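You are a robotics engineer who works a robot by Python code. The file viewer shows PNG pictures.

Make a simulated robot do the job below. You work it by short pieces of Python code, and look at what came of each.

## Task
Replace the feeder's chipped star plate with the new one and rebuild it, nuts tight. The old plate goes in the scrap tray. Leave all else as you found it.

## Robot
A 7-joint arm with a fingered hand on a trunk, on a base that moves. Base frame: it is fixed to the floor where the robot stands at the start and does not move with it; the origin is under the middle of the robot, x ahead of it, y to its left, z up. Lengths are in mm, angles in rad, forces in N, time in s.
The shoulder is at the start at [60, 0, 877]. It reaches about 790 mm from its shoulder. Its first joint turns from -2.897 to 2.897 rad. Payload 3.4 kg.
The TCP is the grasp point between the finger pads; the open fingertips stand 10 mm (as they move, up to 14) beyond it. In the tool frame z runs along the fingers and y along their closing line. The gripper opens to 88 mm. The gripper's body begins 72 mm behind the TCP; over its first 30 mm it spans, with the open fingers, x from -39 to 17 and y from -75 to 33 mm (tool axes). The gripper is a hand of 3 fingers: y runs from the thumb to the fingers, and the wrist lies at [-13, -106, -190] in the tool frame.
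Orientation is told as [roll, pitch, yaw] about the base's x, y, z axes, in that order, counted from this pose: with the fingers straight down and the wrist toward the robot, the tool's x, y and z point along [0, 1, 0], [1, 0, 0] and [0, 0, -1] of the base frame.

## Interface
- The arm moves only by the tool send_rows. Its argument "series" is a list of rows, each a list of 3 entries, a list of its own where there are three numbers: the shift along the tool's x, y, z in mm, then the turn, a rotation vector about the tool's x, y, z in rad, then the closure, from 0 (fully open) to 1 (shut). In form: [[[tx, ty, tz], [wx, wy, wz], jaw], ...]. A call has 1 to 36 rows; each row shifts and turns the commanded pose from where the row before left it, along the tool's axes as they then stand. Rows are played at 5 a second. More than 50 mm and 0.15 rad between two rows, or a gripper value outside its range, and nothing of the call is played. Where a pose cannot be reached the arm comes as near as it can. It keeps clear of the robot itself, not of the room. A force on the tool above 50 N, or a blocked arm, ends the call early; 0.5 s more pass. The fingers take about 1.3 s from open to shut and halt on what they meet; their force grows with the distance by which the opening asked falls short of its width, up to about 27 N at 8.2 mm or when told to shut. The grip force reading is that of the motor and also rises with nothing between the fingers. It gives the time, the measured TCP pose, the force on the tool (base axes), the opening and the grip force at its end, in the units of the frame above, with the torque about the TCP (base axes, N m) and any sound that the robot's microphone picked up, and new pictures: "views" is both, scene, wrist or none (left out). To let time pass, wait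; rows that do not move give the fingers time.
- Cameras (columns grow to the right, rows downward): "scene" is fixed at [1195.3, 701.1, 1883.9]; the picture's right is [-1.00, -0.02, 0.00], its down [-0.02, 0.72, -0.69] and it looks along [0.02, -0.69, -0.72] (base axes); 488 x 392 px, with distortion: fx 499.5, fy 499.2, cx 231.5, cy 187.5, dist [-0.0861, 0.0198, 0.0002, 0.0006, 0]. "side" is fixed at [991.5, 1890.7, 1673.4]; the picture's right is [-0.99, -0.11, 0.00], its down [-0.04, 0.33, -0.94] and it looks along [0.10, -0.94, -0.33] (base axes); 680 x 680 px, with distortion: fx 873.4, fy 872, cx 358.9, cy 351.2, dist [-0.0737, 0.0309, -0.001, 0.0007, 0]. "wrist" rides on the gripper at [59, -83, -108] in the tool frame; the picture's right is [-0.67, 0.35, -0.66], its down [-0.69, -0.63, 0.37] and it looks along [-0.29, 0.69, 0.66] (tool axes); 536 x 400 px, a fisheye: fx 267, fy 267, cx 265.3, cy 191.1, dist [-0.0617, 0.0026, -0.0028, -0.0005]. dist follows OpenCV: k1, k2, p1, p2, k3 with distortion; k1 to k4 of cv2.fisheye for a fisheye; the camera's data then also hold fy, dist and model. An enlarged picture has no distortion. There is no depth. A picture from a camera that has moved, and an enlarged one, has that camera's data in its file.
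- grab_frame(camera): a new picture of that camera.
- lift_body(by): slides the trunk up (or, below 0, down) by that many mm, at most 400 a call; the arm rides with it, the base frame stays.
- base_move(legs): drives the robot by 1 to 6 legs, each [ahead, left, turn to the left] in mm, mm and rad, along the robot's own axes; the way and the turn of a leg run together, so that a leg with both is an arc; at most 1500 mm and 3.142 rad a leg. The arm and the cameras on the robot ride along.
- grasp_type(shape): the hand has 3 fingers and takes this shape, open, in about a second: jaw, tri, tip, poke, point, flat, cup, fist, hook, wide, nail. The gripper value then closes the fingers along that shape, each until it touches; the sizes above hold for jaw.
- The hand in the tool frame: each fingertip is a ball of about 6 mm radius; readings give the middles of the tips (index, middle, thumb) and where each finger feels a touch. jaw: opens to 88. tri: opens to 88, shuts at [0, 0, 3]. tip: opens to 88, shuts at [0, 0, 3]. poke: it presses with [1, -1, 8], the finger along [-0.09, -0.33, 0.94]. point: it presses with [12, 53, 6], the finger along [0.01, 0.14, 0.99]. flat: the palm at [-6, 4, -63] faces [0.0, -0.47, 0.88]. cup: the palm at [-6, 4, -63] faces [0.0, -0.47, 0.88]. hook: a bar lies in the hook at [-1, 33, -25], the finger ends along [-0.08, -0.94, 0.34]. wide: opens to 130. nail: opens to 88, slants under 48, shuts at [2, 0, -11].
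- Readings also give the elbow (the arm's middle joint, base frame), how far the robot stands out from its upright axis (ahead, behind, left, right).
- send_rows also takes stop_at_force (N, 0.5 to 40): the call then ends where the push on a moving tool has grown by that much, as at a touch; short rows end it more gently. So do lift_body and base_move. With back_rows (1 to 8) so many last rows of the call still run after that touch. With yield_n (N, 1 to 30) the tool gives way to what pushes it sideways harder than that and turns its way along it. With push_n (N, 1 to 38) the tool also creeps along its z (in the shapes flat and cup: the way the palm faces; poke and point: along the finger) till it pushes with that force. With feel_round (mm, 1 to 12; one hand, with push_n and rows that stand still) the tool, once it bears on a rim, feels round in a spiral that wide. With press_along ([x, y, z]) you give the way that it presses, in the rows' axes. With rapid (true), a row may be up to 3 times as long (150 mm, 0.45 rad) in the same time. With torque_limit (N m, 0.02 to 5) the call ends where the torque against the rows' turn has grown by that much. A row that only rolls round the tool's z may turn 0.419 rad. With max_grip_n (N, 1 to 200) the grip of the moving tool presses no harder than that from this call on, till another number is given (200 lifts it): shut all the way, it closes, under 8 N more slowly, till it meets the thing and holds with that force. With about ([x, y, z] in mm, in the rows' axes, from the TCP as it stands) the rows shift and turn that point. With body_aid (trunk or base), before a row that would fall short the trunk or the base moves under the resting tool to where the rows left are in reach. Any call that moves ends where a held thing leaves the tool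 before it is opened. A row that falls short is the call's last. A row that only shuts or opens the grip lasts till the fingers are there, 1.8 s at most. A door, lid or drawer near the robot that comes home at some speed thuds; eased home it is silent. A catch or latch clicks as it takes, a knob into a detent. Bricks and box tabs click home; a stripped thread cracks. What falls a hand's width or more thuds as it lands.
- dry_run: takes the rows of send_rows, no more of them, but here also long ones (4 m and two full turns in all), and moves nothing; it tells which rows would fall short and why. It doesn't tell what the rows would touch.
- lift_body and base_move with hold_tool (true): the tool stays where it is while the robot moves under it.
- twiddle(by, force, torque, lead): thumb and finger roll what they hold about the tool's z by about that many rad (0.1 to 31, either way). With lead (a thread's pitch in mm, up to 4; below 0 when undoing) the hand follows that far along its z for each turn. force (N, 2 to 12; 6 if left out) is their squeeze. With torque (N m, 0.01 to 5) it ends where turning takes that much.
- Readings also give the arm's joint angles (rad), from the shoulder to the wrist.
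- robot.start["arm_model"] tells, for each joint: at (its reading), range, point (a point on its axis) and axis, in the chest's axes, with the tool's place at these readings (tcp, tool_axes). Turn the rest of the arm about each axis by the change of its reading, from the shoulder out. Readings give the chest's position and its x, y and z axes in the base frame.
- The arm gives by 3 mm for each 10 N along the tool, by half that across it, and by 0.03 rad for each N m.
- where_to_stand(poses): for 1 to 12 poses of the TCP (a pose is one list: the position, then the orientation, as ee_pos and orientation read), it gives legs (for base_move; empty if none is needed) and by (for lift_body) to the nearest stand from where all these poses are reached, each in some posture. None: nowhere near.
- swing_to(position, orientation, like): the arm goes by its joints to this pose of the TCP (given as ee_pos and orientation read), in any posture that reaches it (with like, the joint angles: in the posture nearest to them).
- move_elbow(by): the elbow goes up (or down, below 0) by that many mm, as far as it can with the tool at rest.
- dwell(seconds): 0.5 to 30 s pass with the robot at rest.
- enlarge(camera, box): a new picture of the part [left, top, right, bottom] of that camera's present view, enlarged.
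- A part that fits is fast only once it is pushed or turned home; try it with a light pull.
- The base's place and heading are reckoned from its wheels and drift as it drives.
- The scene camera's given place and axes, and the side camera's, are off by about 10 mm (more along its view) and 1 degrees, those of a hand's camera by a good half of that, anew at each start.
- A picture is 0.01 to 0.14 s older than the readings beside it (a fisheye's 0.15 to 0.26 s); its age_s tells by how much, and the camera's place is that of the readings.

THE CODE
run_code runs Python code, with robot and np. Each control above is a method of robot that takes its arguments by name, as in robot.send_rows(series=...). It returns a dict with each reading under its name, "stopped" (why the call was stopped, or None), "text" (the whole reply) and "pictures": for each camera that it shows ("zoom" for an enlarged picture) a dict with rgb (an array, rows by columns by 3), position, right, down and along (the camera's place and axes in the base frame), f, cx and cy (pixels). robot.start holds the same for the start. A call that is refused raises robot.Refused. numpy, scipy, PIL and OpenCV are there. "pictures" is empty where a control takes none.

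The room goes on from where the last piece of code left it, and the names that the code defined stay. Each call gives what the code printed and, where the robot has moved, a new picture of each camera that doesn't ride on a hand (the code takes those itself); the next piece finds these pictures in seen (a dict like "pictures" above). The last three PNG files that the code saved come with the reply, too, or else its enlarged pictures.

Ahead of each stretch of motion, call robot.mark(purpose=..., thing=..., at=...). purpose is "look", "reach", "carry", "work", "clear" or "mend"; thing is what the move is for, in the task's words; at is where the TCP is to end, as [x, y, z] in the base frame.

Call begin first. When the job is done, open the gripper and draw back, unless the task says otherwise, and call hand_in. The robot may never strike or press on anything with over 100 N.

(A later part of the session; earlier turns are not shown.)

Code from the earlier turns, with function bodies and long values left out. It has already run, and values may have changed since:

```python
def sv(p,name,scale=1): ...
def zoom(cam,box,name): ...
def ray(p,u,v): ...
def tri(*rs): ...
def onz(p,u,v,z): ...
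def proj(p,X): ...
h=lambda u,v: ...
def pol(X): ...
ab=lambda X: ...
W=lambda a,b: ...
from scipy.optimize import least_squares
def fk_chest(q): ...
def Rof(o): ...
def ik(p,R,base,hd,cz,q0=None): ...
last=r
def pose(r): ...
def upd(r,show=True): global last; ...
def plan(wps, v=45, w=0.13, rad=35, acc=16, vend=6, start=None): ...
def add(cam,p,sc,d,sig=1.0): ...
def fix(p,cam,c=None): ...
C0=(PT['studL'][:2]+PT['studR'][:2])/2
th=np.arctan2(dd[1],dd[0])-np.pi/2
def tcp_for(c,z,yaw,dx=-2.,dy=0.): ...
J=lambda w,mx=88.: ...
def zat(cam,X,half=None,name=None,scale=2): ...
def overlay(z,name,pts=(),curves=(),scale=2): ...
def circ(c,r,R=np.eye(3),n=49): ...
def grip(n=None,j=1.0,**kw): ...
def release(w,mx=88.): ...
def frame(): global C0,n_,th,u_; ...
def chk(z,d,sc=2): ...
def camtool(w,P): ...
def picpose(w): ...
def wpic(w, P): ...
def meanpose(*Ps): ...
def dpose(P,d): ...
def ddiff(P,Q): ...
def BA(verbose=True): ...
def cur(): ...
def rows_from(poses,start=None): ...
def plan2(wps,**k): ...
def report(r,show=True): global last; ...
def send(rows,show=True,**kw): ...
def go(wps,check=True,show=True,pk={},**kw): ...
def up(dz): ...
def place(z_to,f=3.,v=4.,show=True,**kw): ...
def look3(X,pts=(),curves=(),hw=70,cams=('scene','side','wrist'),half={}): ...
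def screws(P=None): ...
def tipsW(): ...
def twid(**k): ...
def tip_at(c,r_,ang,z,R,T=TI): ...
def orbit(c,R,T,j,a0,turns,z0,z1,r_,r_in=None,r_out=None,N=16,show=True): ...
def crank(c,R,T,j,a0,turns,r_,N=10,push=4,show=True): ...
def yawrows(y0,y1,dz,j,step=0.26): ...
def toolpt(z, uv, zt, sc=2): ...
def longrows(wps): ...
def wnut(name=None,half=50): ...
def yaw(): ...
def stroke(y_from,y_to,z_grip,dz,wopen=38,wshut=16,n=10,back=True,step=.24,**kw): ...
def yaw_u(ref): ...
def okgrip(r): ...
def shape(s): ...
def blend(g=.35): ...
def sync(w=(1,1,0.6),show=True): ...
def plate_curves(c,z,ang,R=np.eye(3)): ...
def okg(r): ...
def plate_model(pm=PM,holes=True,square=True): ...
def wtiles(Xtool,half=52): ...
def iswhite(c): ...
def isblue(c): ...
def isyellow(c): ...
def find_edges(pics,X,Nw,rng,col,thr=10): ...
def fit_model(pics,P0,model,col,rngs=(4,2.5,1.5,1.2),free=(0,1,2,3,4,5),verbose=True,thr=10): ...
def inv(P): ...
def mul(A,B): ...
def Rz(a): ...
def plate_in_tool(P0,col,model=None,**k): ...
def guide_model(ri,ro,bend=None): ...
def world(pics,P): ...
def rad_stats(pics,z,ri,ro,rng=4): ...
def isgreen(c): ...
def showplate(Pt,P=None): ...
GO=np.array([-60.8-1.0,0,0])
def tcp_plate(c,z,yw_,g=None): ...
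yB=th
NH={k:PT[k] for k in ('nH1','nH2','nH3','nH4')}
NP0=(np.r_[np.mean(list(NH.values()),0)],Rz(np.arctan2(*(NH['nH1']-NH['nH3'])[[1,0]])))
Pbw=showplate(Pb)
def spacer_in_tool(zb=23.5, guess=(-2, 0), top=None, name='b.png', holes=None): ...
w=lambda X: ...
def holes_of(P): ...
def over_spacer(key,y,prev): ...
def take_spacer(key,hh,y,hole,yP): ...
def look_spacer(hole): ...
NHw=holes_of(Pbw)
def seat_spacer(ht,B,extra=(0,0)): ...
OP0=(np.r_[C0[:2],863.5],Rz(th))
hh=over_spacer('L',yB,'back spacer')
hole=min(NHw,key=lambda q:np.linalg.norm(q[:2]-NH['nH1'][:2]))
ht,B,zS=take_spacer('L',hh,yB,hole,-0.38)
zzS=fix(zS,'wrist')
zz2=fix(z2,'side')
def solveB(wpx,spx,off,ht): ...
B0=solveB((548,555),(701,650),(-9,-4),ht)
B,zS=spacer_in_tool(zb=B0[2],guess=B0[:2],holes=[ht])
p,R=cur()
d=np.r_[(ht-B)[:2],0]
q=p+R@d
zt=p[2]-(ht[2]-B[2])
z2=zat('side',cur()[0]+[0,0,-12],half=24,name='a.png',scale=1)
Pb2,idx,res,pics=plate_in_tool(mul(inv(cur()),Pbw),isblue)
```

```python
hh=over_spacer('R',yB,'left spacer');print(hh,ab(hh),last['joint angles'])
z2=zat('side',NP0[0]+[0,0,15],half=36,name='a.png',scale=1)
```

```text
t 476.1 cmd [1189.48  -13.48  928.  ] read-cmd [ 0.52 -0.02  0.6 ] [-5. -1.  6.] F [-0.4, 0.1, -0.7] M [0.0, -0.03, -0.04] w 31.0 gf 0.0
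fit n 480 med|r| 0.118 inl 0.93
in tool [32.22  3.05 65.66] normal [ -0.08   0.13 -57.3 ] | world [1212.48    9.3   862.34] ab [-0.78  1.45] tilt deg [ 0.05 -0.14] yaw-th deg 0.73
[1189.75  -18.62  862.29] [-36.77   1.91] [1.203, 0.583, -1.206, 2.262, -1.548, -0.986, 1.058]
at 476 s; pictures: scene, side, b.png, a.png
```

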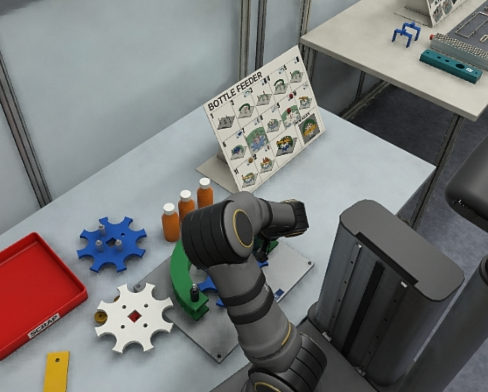

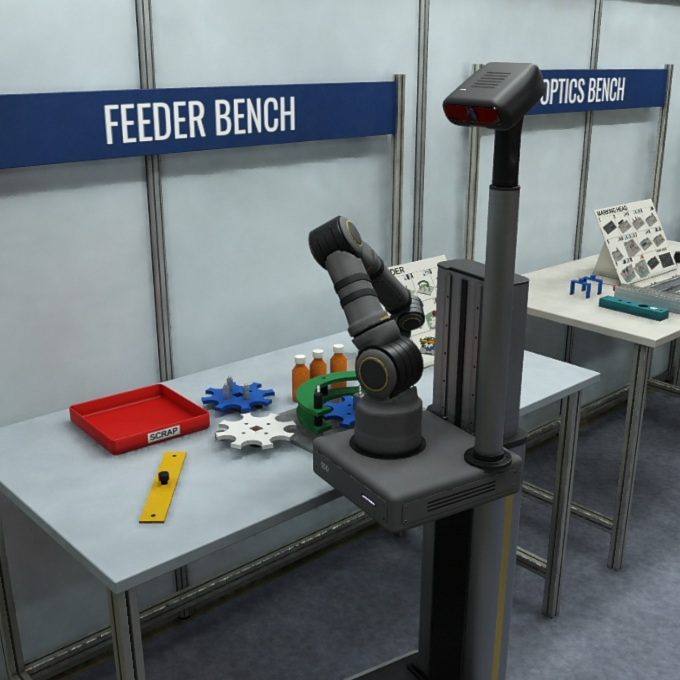

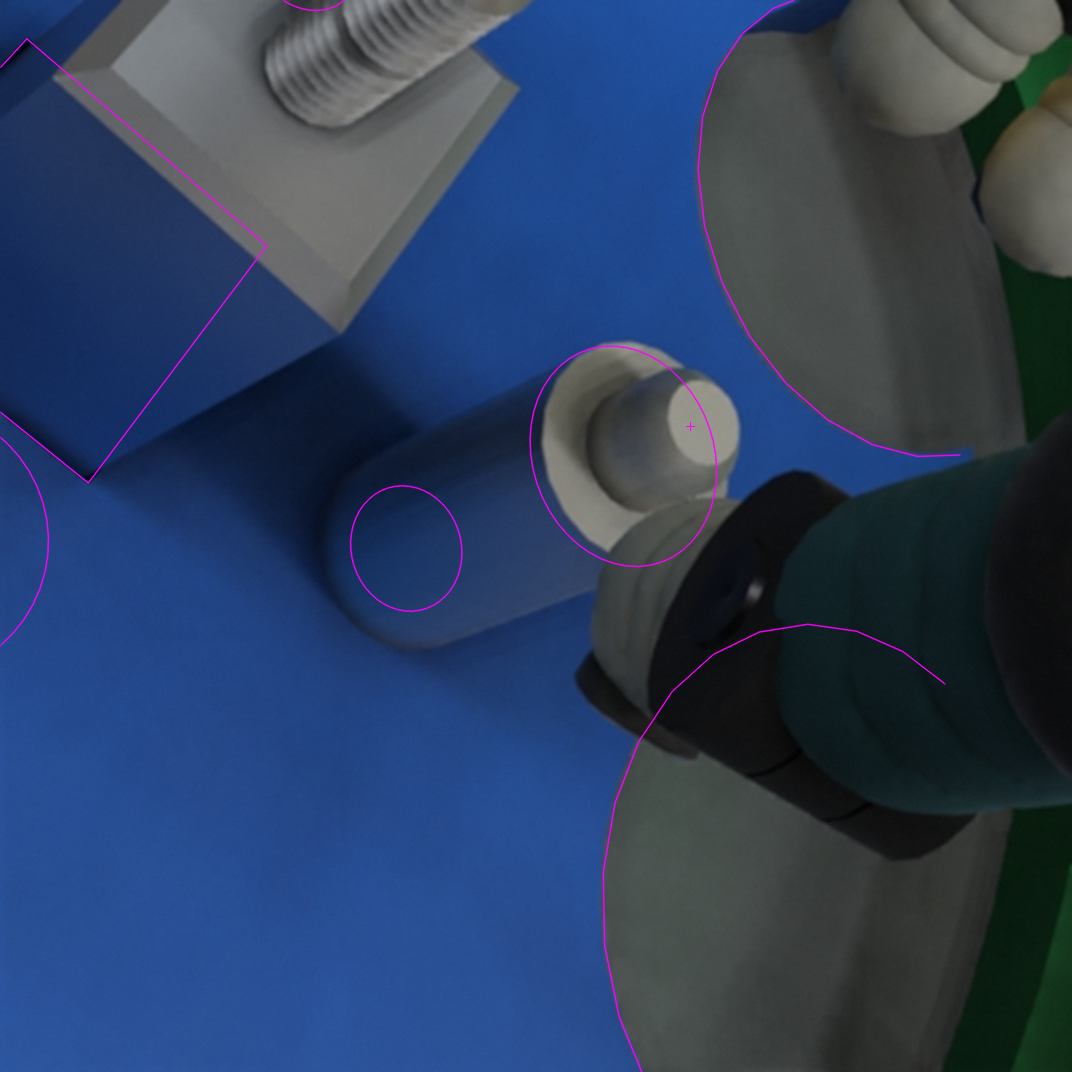

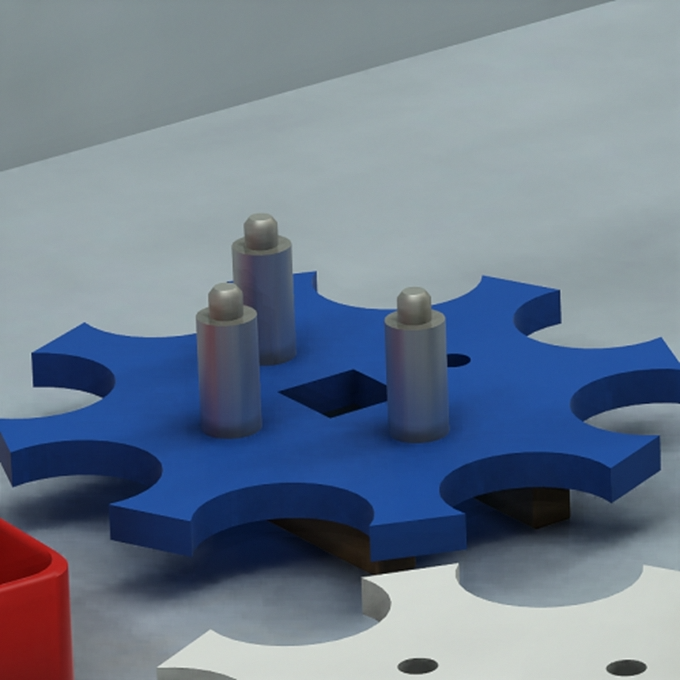

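```python
hole=min(NHw,key=lambda q:np.linalg.norm(q[:2]-NH['nH2'][:2]));hh[2]=863.3
GS=np.array([-2.8,1.6])
ht,B,zS=take_spacer('R',hh,yB,hole,-0.42);print(last['joint angles'])
```

```text
t 477.5 cmd [1190.32  -15.45  888.8 ] read-cmd [0.88 0.85 1.5 ] [-2. -4. -0.] F [-0.3, 0.0, -0.4] M [-0.01, 0.04, 0.02] w 31.0 gf 0.1
t 479.3 cmd [1190.32  -15.45  888.8 ] read-cmd [0.78 0.85 1.5 ] [-3. -3. -0.] F [0.0, 0.2, 0.4] M [-0.01, -0.01, 0.03] w 9.2 gf 5.7
    mean force: [0.25, -0.17, -0.04] | touch: [[1.8, 2.9, 2.7], [-8.4, 6.8, 3.0], [-1.6, -8.3, 2.3]]
   tips [[5.4, 6.5, 2.5], [-9.6, 9.6, 3.4], [-0.4, -11.5, 1.5]]
t 480.4 cmd [1190.32  -15.45  903.  ] read-cmd [0.78 0.55 1.8 ] [-3. -3. -0.] F [0.6, -0.9, -0.8] M [-0.02, -0.02, 0.0] w 8.9 gf 5.4
    touch: [[2.4, 3.6, 3.5], [-8.6, 6.9, 3.4], [-2.2, -7.5, 1.6]]
t 483.6 cmd [1506.24 -107.24  885.  ] read-cmd [-0.44 -0.26  2.6 ] [-4.  4. -3.] F [-0.3, -0.6, -0.2] M [-0.01, 0.01, 0.02] w 7.8 gf 8.2
    touch: [[1.4, 3.6, 3.3], [-7.6, 6.6, 3.9], [-1.9, -7.4, 2.3]]
fit n 332 med|r| 0.119 inl 0.94
in tool [32.56 12.72 43.33] normal [  0.04   0.06 -57.3 ] | world [1531.13  -82.69  841.67] ab [132.9  304.99] tilt deg [0.07 0.01] yaw-th deg -0.89
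hole in tool [-1.92  2.38 43.29]
bottom [-4.05 -0.54 25.5 ] n 22 med 0.05
side px pred bottom,hole [[716.64 717.64]
 [681.54 911.23]]
[1.199, 1.192, -0.876, 1.15, -1.569, -0.881, 1.819]
at 484 s; pictures: scene, side, b.png, a.png
```

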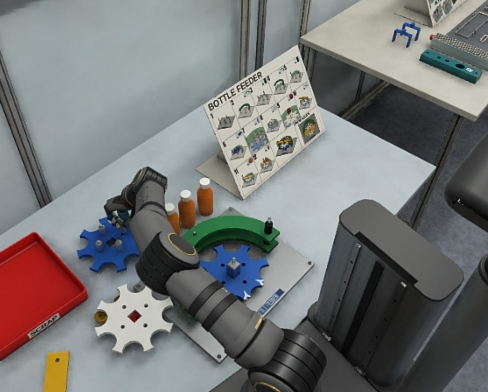

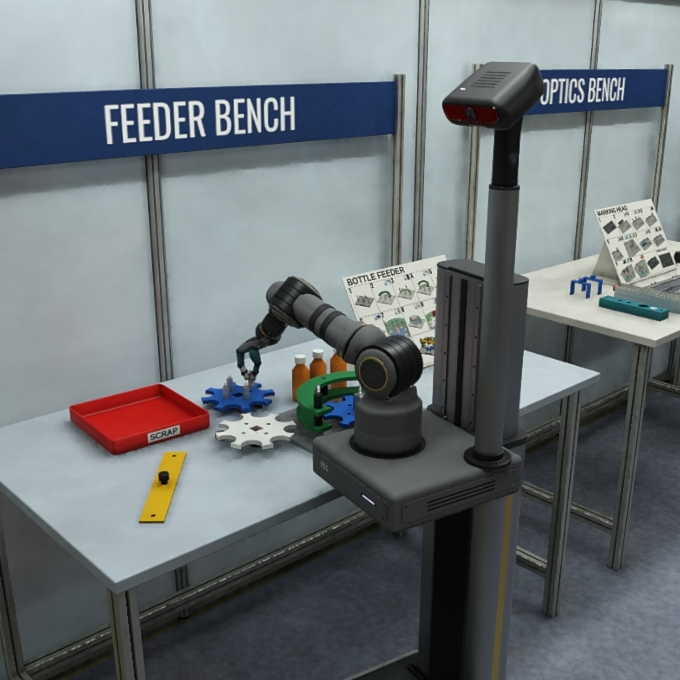

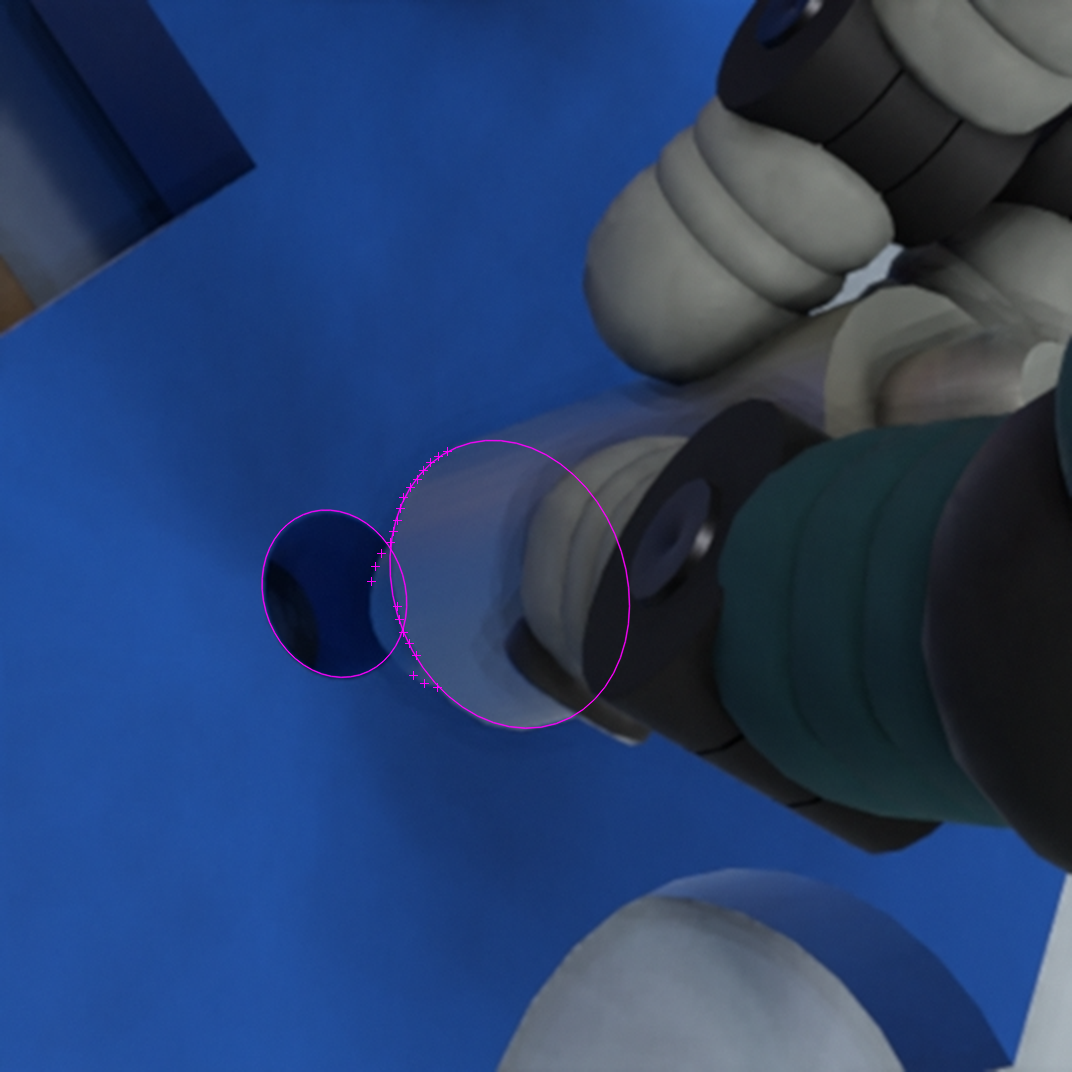

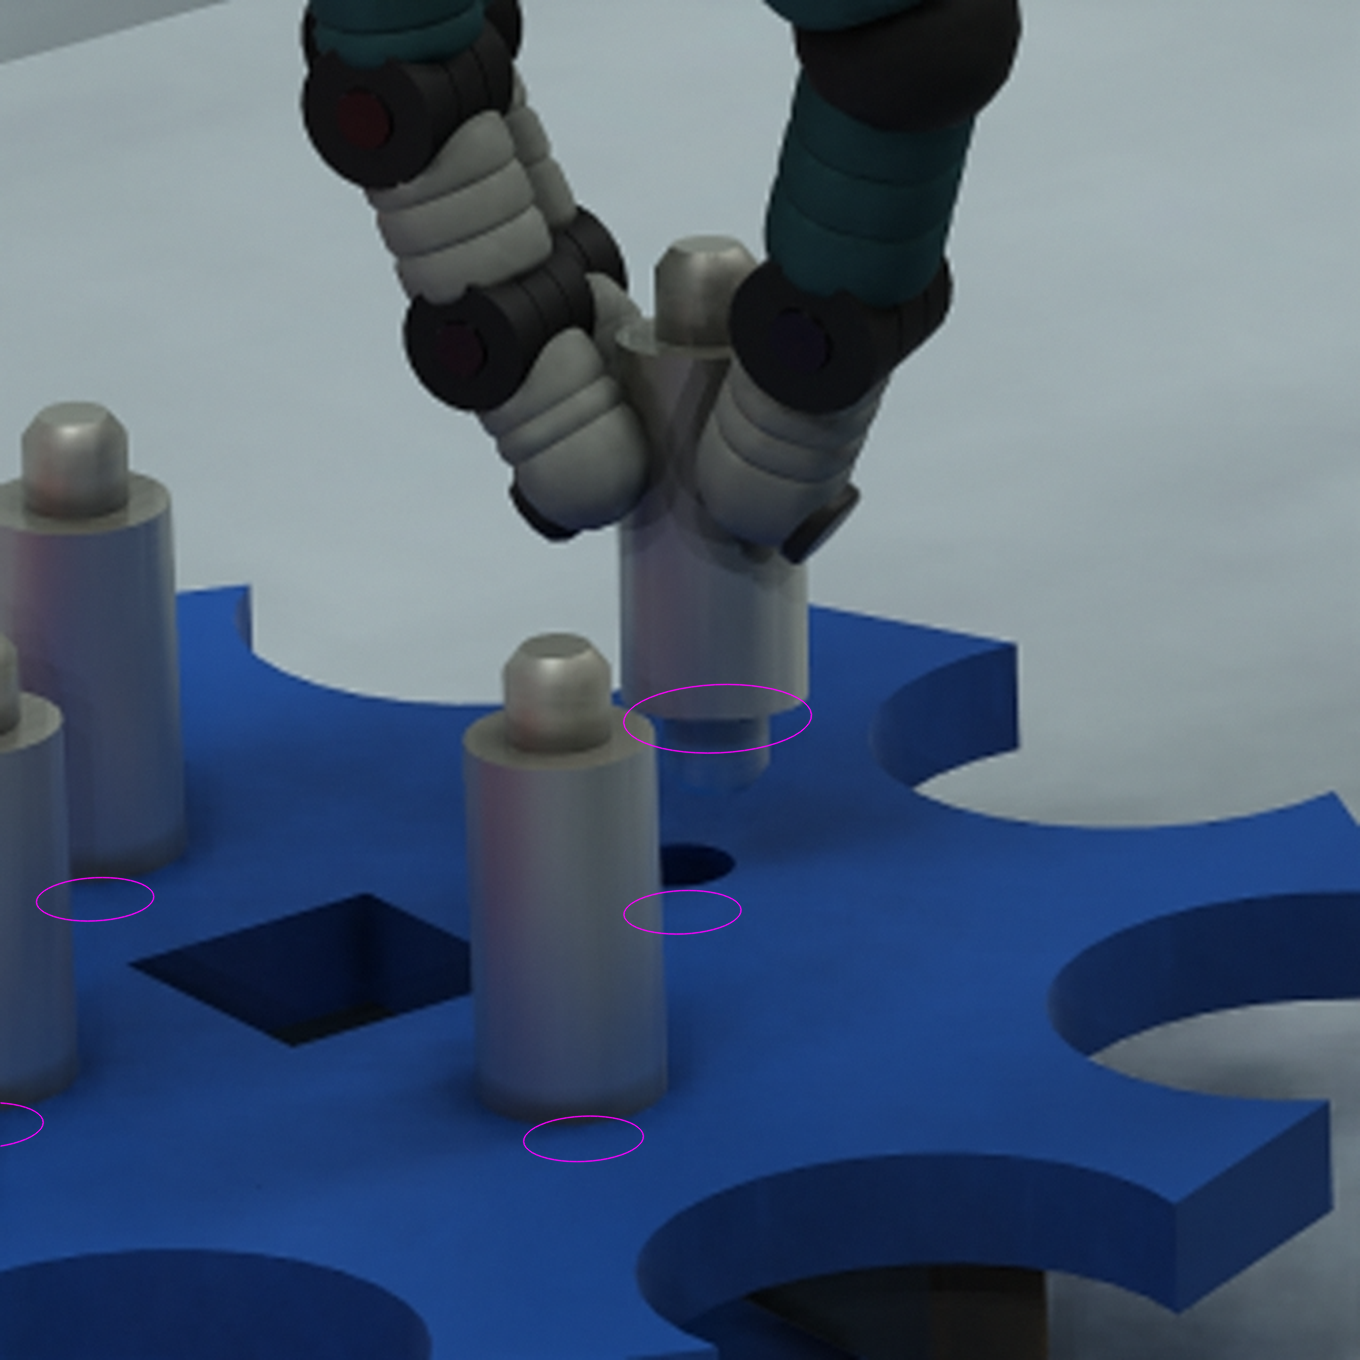

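```python
zzS=fix(zS,'wrist');z2=zat('side',cur()[0]+[0,0,-22],half=20);zz2=fix(z2,'side')
B=solveB((510,584),(714,685),(-6,-47),ht);print(ht-B)
p,R=cur();d=np.r_[(ht-B)[:2],0];q=p+R@d;zt=p[2]-(ht[2]-B[2])
r=send(rows_from([(np.r_[q[:2],z_],R,1.0) for z_ in (p[2]-1,p[2]-4,p[2]-7,p[2]-10.5,p[2]-14,zt)]),stop_at_force=2)
z2=zat('side',cur()[0]+[0,0,-12],half=24,name='a.png',scale=1)
Pb2,idx,res,pics=plate_in_tool(mul(inv(cur()),Pbw),isblue);showplate(Pb2)
print('hole in tool',min(holes_of(Pb2),key=lambda q:np.linalg.norm(q[:2])))
```

```text
[-4.71  0.01 27.03] [-0.04  0.22 -0.22 -0.08]
[ 2.79  2.36 16.26]
t 485.1 cmd [1509.54 -105.66  868.74] read-cmd [2.26 0.36 4.06] [-5.  2. -3.] F [-0.5, 0.5, 1.9] M [0.04, 0.01, 0.03] w 8.4 gf 8.2
    touch: [[0.8, 3.9, 3.2], [-8.1, 6.9, 3.0], [-1.8, -7.1, 2.2]]
fit n 373 med|r| 0.128 inl 0.92
in tool [29.45  9.72 27.61] normal [ -0.02   0.1  -57.3 ] | world [1530.42  -82.73  841.13] ab [132.41 304.47] tilt deg [ 0.08 -0.06] yaw-th deg -0.89
hole in tool [-5.03 -0.62 27.6 ]
at 485 s; pictures: scene, side, a.png
```

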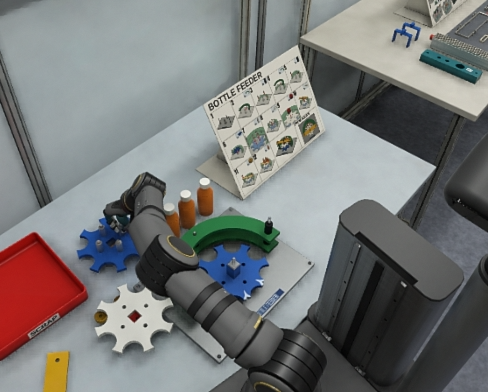

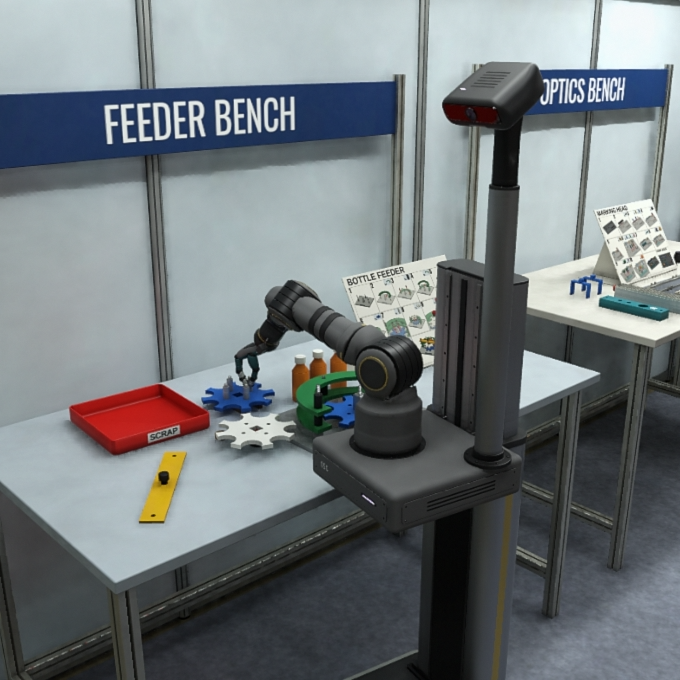

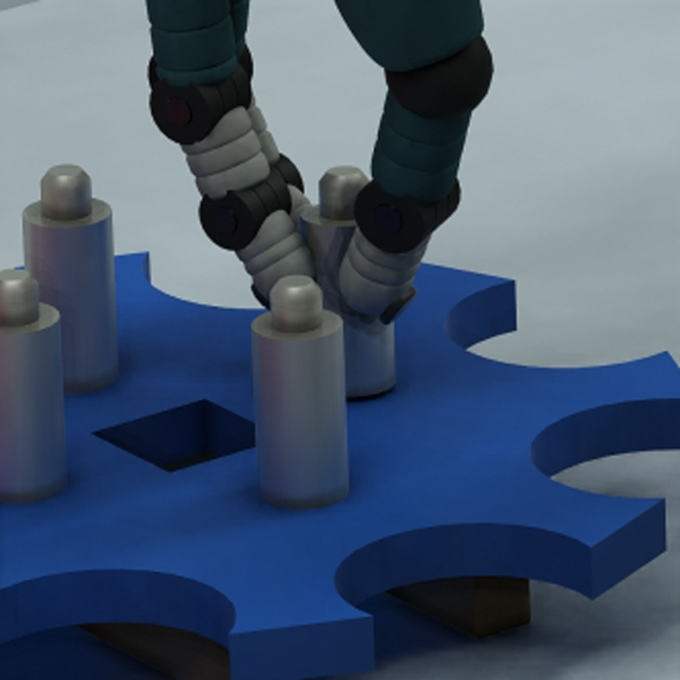

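```python
robot.mark(purpose='clear',thing='right spacer',at=[float(x) for x in up(40)])
release(30);sync()
yO=th+np.radians(0.7);T=tcp_plate(C0,851.2,yO);p0=cur()[0];y0=yaw();print(T,GO)
d=robot.dry_run(series=longrows([(np.r_[p0[:2],960],y0,.6),(np.r_[T[:2],960],yO,0),(T,yO,0)]));print(d['text'][:200])
robot.mark(purpose='reach',thing='chipped star plate',at=[float(x) for x in T])
r=go([(np.r_[p0[:2],900],y0,J(32)),(np.r_[p0[:2],960],y0,J(36)),(np.r_[T[:2],965],yO,0.0),(np.r_[T[:2],888],yO,0.0)],pk=dict(rad=30,v=42))
print(last['joint angles'])
Po,idx,res,pics=plate_in_tool(mul(inv(cur()),OP0),isblue);Pow=showplate(Po)
wz=robot.grab_frame(camera='wrist')['pictures']['wrist'];sv(wz,'b.png',2)
z2=zat('side',NP0[0]+[0,0,15],half=36,name='a.png',scale=1)
```

```text
sync [ 2.16  0.46  2.06 -4.56  2.05 -3.  ] [ 2.23  2.79  3.1  -1.65  2.19 -1.84]
[1250.9    58.74  851.2 ] [-61.8   0.    0. ]
every row is in reach
fingertips at the last pose, as now bent (base frame): [[1269.0, 48.0, 846.0], [1260.0, 37.0, 846.0], [1233.0, 71.0, 848.0]]
t 489.9 cmd [1250.9    58.74  888.  ] read-cmd [ 0.1  -2.74 -0.7 ] [ 2. -2.  3.] F [0.3, -0.4, 0.2] M [-0.02, 0.03, 0.02] w 80.3 gf 0.1
[0.956, 0.497, -1.127, 2.52, -1.251, -0.794, 0.881]
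fit n 281 med|r| 0.119 inl 0.92
in tool [-61.4    0.47  23.7 ] normal [  0.15   0.03 -57.3 ] | world [1212.48   10.84  864.3 ] ab [0.41 0.47] tilt deg [0.11 0.1 ] yaw-th deg -0.51
at 493 s; pictures: scene, side, b.png, a.png
```

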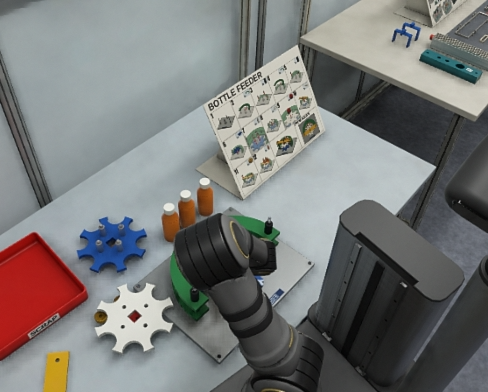

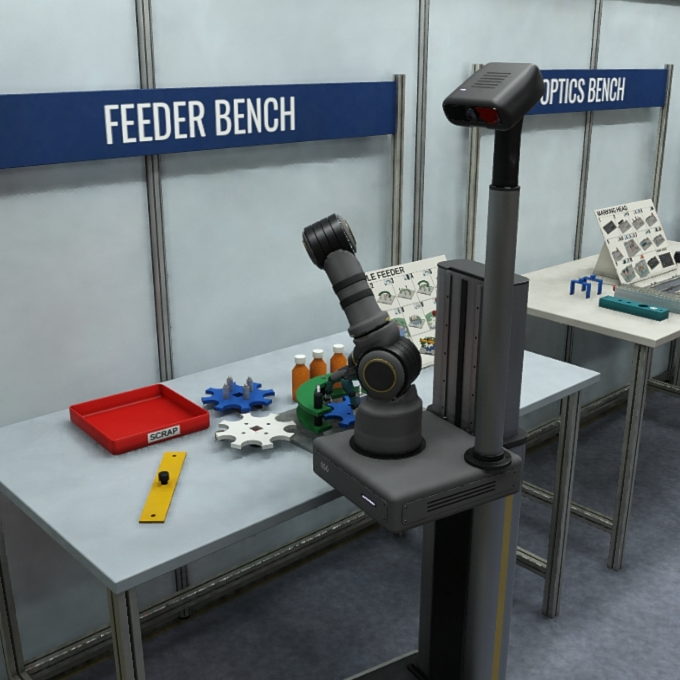

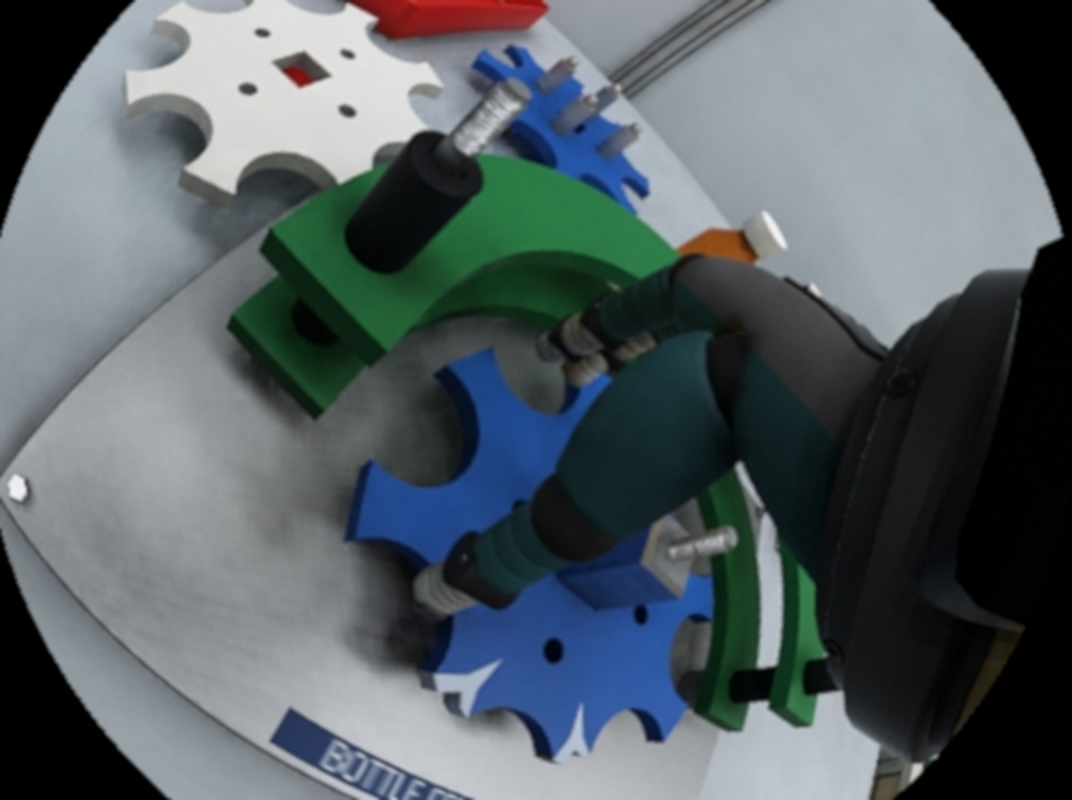

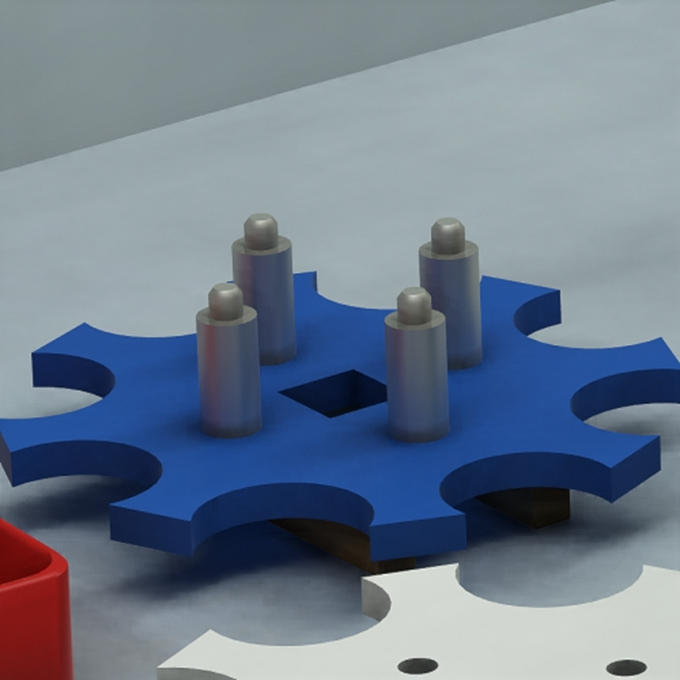

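```python
GP=np.array([-61.8,-0.8])
yO=th+np.radians(-0.6);T=tcp_plate(Pow[0],Pow[0][2]-12.3,yO,GP);print(T)
r=go([(np.r_[T[:2],876],yO,0.0),(T,yO,0.0)],pk=dict(v=12))
Po,idx,res,pics=plate_in_tool(mul(inv(cur()),Pow),isblue);Pow=showplate(Po);print(last['joint angles'],last['elbow'])
wz=robot.grab_frame(camera='wrist')['pictures']['wrist'];sv(wz,'b.png',2)
```

```text
[1253.2    57.33  852.  ]
t 496.2 cmd [1253.2    57.33  852.  ] read-cmd [-1.4  -0.53 -2.6 ] [ 4. -2.  4.] F [0.1, -0.7, 1.3] M [-0.01, 0.01, 0.0] w 80.3 gf 0.0
    touch: [[7.7, 36.7, -13.1], -, [1.9, -40.0, -14.1]]
fit n 274 med|r| 0.116 inl 0.92
in tool [-61.92  -0.04 -14.57] normal [  0.45  -0.01 -57.3 ] | world [1212.98   10.26  866.57] ab [0.29 1.22] tilt deg [0.29 0.35] yaw-th deg 0.95
[1.066, 0.681, -0.967, 2.496, -1.035, -0.894, 0.78] [1272.6, 262.5, 1293.9]
at 498 s; pictures: scene, side, b.png
```

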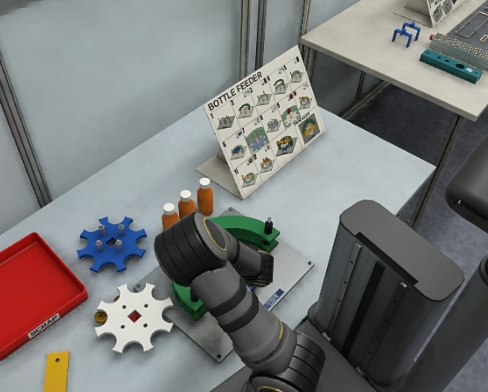

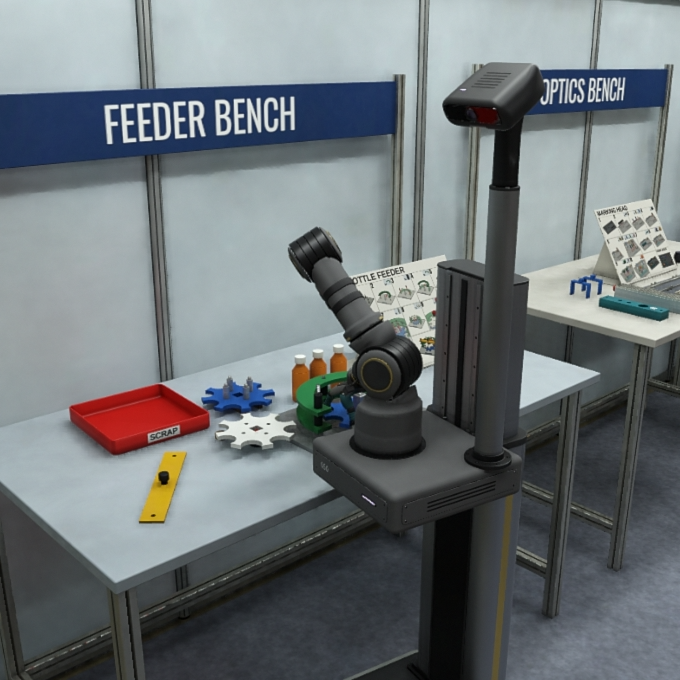

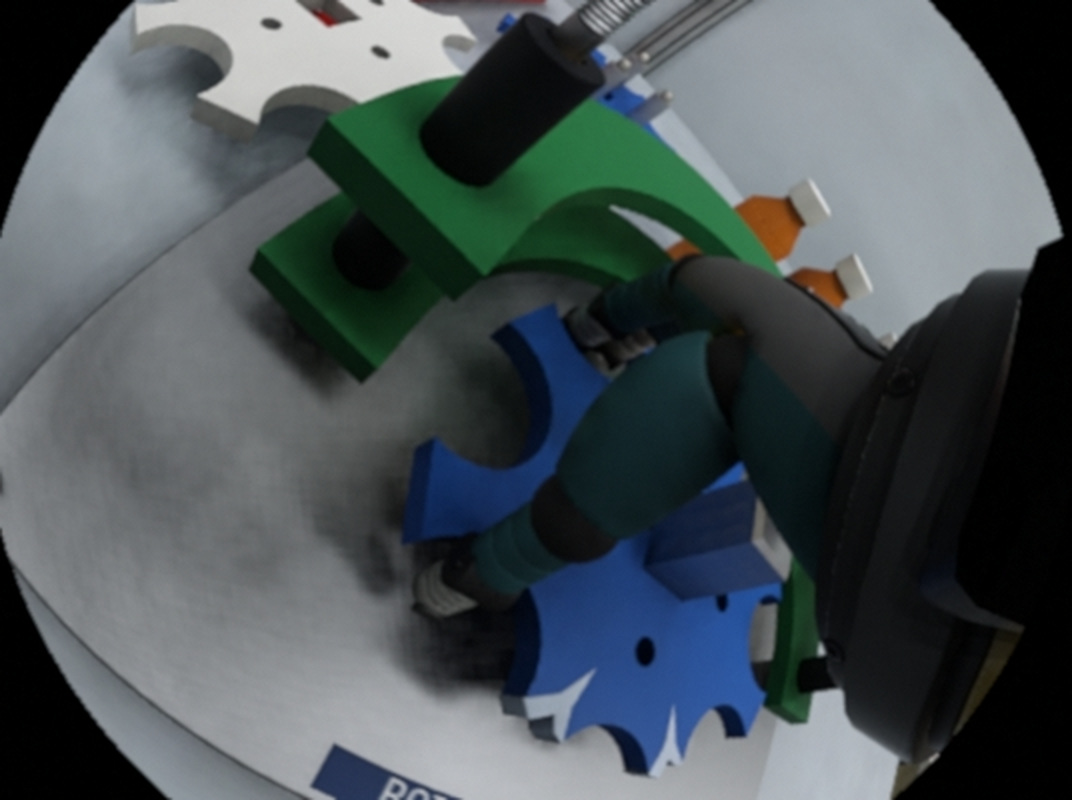

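```python
yO=th+np.radians(0.1);T=tcp_plate(Pow[0],Pow[0][2]-12.6,yO,np.array([-61.9,-0.6]))
r=send(rows_from([(T,Rof([0,0,yO]),0.0)]),False)
r=grip(200)
d=robot.dwell(seconds=0.5);report(d)
Po,idx,res,pics=plate_in_tool(mul(inv(cur()),Pow),isblue);Pow=showplate(Po)
```

```text
t 501.9 cmd [1253.04   57.45  853.97] read-cmd [-1.74 -0.35 -1.67] [ 4. -5.  2.] F [-1.5, 0.7, 0.0] M [0.05, 0.01, -0.09] w 70.0 gf 27.1
    mean force: [-0.35, 0.29, 0.21] | touch: [[7.6, 38.1, -11.8], [-9.9, 39.9, -1.5], [1.4, -37.5, -4.8]]
   tips [[5.0, 41.0, 2.3], [-8.5, 40.0, 4.1], [0.1, -42.4, 1.9]]
t 502.4 cmd [1253.04   57.45  853.97] read-cmd [-2.84 -2.25 -2.07] [ 4. -5.  0.] F [-2.0, 0.9, -0.1] M [0.08, -0.01, -0.07] w 64.4 gf 27.2
    mean force: [-1.72, 0.41, 0.04] | touch: [[7.4, 39.0, -13.4], [-10.0, 38.9, -3.0], [1.6, -36.6, -4.2]]
fit n 284 med|r| 0.097 inl 0.97
in tool [-61.36   0.05 -12.55] normal [  0.73  -0.83 -57.29] | world [1213.82   10.26  866.51] ab [0.82 1.87] tilt deg [-0.17  1.09] yaw-th deg -0.89
at 502 s; pictures: scene, side, 791_zoom.png, 792_zoom.png, 793_zoom.png
```

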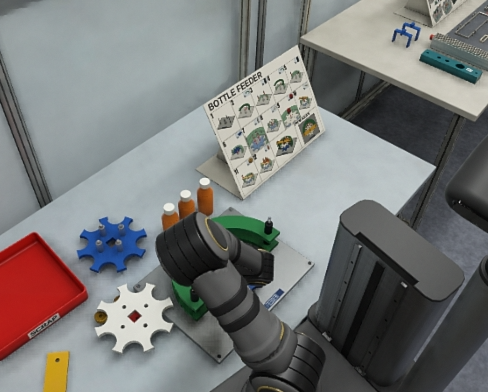

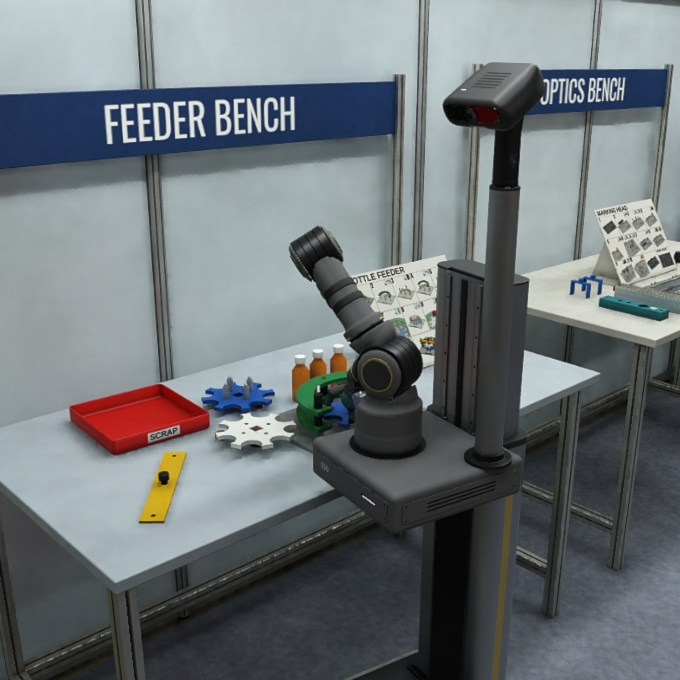

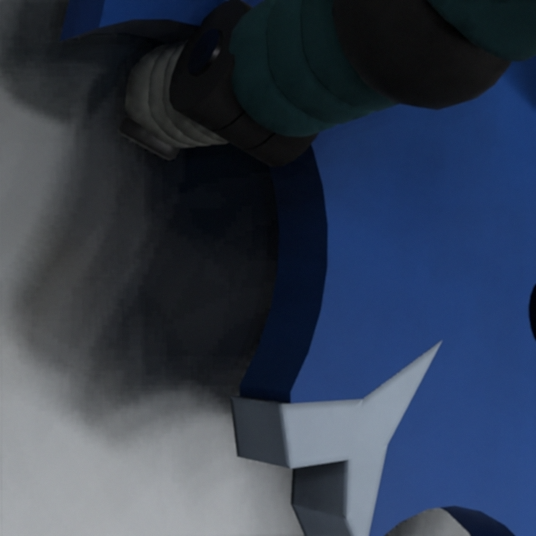

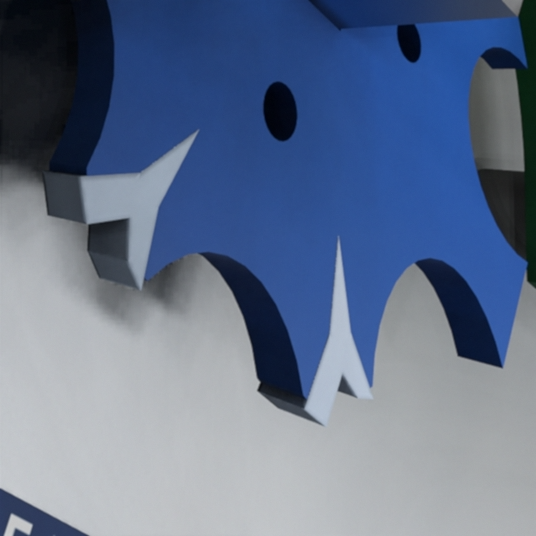

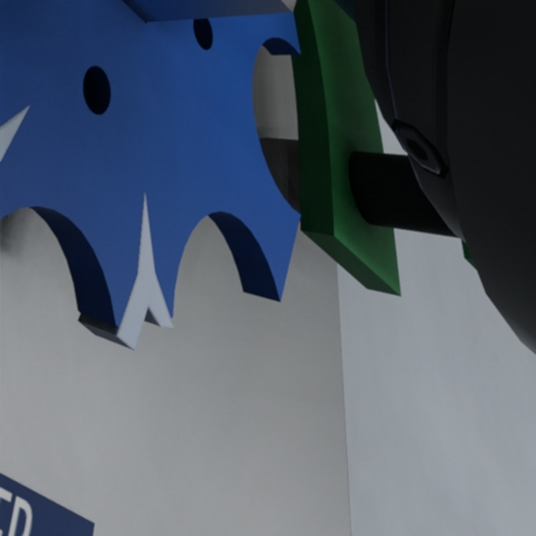

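```python
cT=W(365,345);yT=0.12
robot.mark(purpose='carry',thing='chipped star plate',at=[float(x) for x in tcp_plate(cT,838,yT,GP)])
p,R=cur();q=p+[-0.7,0.1,0]
r=send(rows_from([(q+[0,0,dz],R,1.0) for dz in (1.5,4,7,10,13,16)]+[(q+[0,0,16],R,1.0)]*2),stop_at_force=6)
Po,idx,res,pics=plate_in_tool(Po,isblue);Pow=showplate(Po)
wz=robot.grab_frame(camera='wrist')['pictures']['wrist'];sv(wz,'b.png',2)
```

```text
t 503.9 cmd [1252.34   57.55  858.42] read-cmd [-2.34 -0.55 -0.02] [ 5. -8.  2.] F [-2.0, 1.3, -2.4] M [0.07, -0.11, -0.01] w 64.7 gf 26.6
    touch: [[7.3, 38.7, -13.0], [-9.3, 40.3, -2.5], [1.6, -37.1, -4.0]] | stopped in row 5: the force on the tool changed by as much as was asked; the commanded pose now lies on the row's line, as far along as the tool got
fit n 251 med|r| 0.188 inl 0.69
in tool [-61.99   0.97  -7.65] normal [ -3.52  -1.02 -57.18] | world [1213.43    9.29  866.07] ab [-0.18  2.19] tilt deg [-3.04 -2.05] yaw-th deg -0.37
at 504 s; pictures: scene, side, b.png
```

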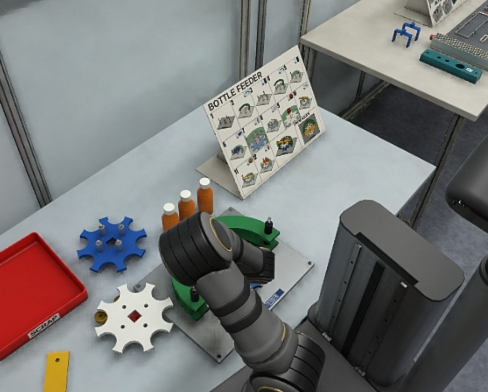

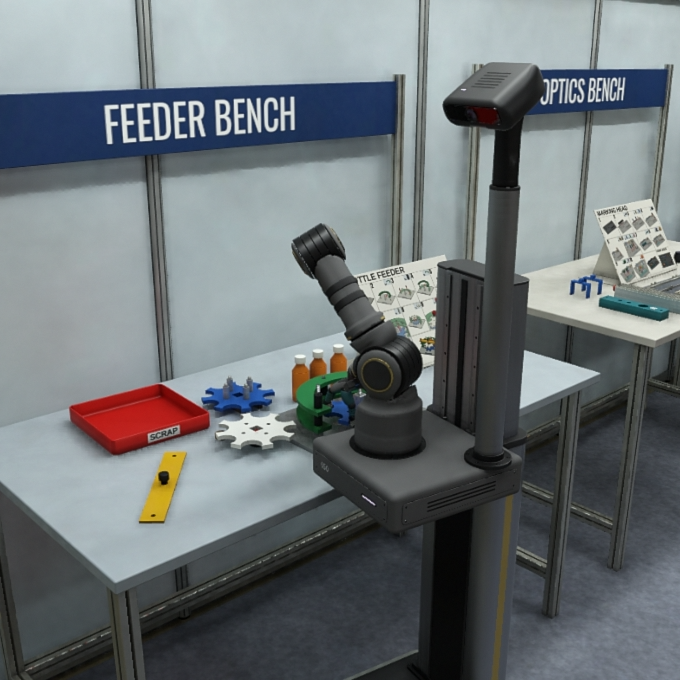

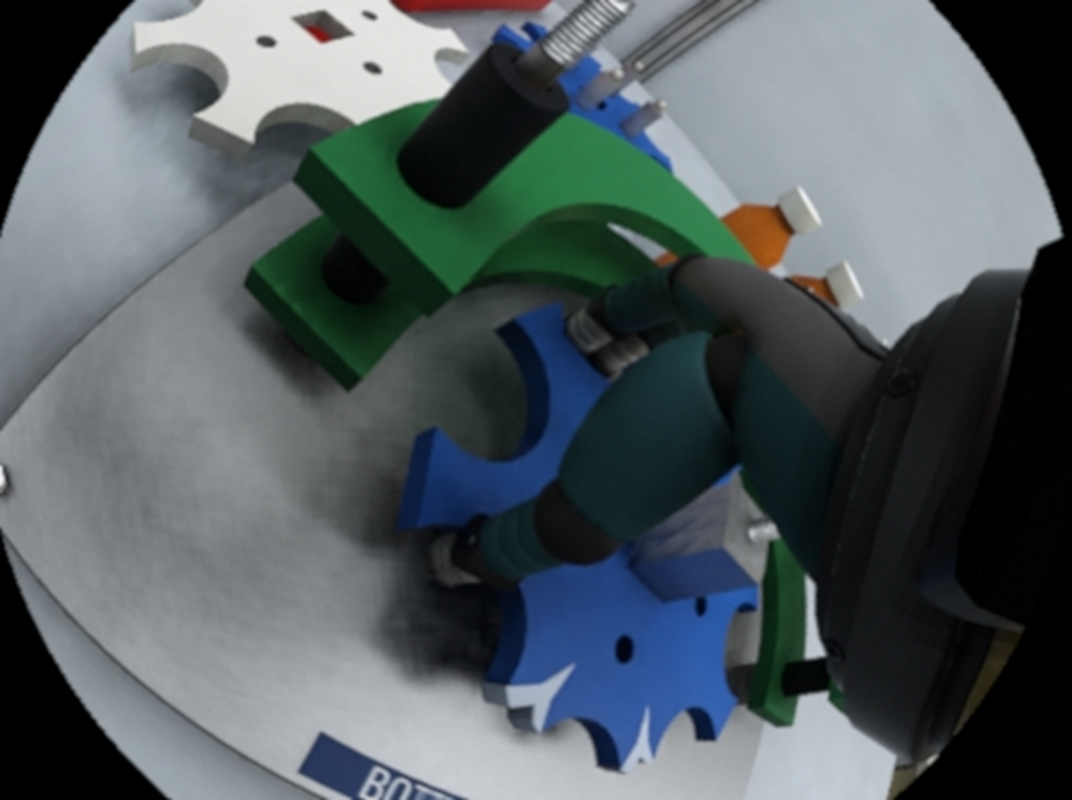

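```python
Po,idx,res,pics=plate_in_tool(Po,isblue,rngs=(3,2,1.5,1.2,1.0));Pow=showplate(Po)
def level_pose(Pin,centre,yawp): return mul((np.array(centre,float),Rz(yawp)),inv(Pin))
def pyaw(Pw): return np.arctan2(Pw[1][1,0],Pw[1][0,0])
def ftool(d):
    R=cur()[1];F=np.array(d['mean force']);M=np.array(d['moment']);Ry=Rz(yaw())@np.array([[0,1,0],[1,0,0],[0,0,-1.]]).T
    print('   F(tool-level x,y,z)',Ry.T@F,'M',Ry.T@M);return Ry.T@F,Ry.T@M
robot.mark(purpose='mend',thing='chipped star plate',at=[float(x) for x in up(-3)])
ty=cur()[1][:,1]
Pd=level_pose(Po,Pow[0]-0.9*ty+[0,0,0.5],pyaw(Pow));print(Pd[0],ddiff(Pd,cur()))
p,R=cur();mid=dpose(cur(),ddiff(Pd,cur())/2)
r=send(rows_from([(mid[0],mid[1],1.0)]+[(Pd[0],Pd[1],1.0)]*4));ftool(r)
Po,idx,res,pics=plate_in_tool(Po,isblue,rngs=(3,2,1.5,1.2,1.0));Pow=showplate(Po)
wz=robot.grab_frame(camera='wrist')['pictures']['wrist'];sv(wz,'b.png',2)
```

```text
fit n 190 med|r| 0.099 inl 0.98
in tool [-61.78   0.87  -7.76] normal [ -3.64  -0.92 -57.18] | world [1213.49    9.51  866.18] ab [0.03 2.09] tilt deg [-3.04 -2.21] yaw-th deg -0.31
[1251.16   57.74  855.02] [-1.18  0.18 -3.39 -0.04  0.05 -0.  ]
t 505.0 cmd [1251.16   57.74  855.02] read-cmd [-0.56 -1.94  0.08] [ 4. -4. -1.] F [0.5, -0.6, -1.7] M [0.1, -0.07, -0.03] w 64.7 gf 26.6
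    mean force: [-0.21, -0.4, -1.62] | touch: [[6.1, 38.7, -12.9], [-10.4, 40.0, -3.1], [1.0, -37.0, -4.0]]
   F(tool-level x,y,z) [-0.44  0.09  1.62] M [0.01 0.12 0.03]
fit n 198 med|r| 0.087 inl 0.96
in tool [-61.76   0.24  -9.49] normal [ -1.96  -1.03 -57.26] | world [1212.41   10.57  868.41] ab [0.16 0.59] tilt deg [0.99 1.36] yaw-th deg -1.05
at 505 s; pictures: scene, side, b.png
```

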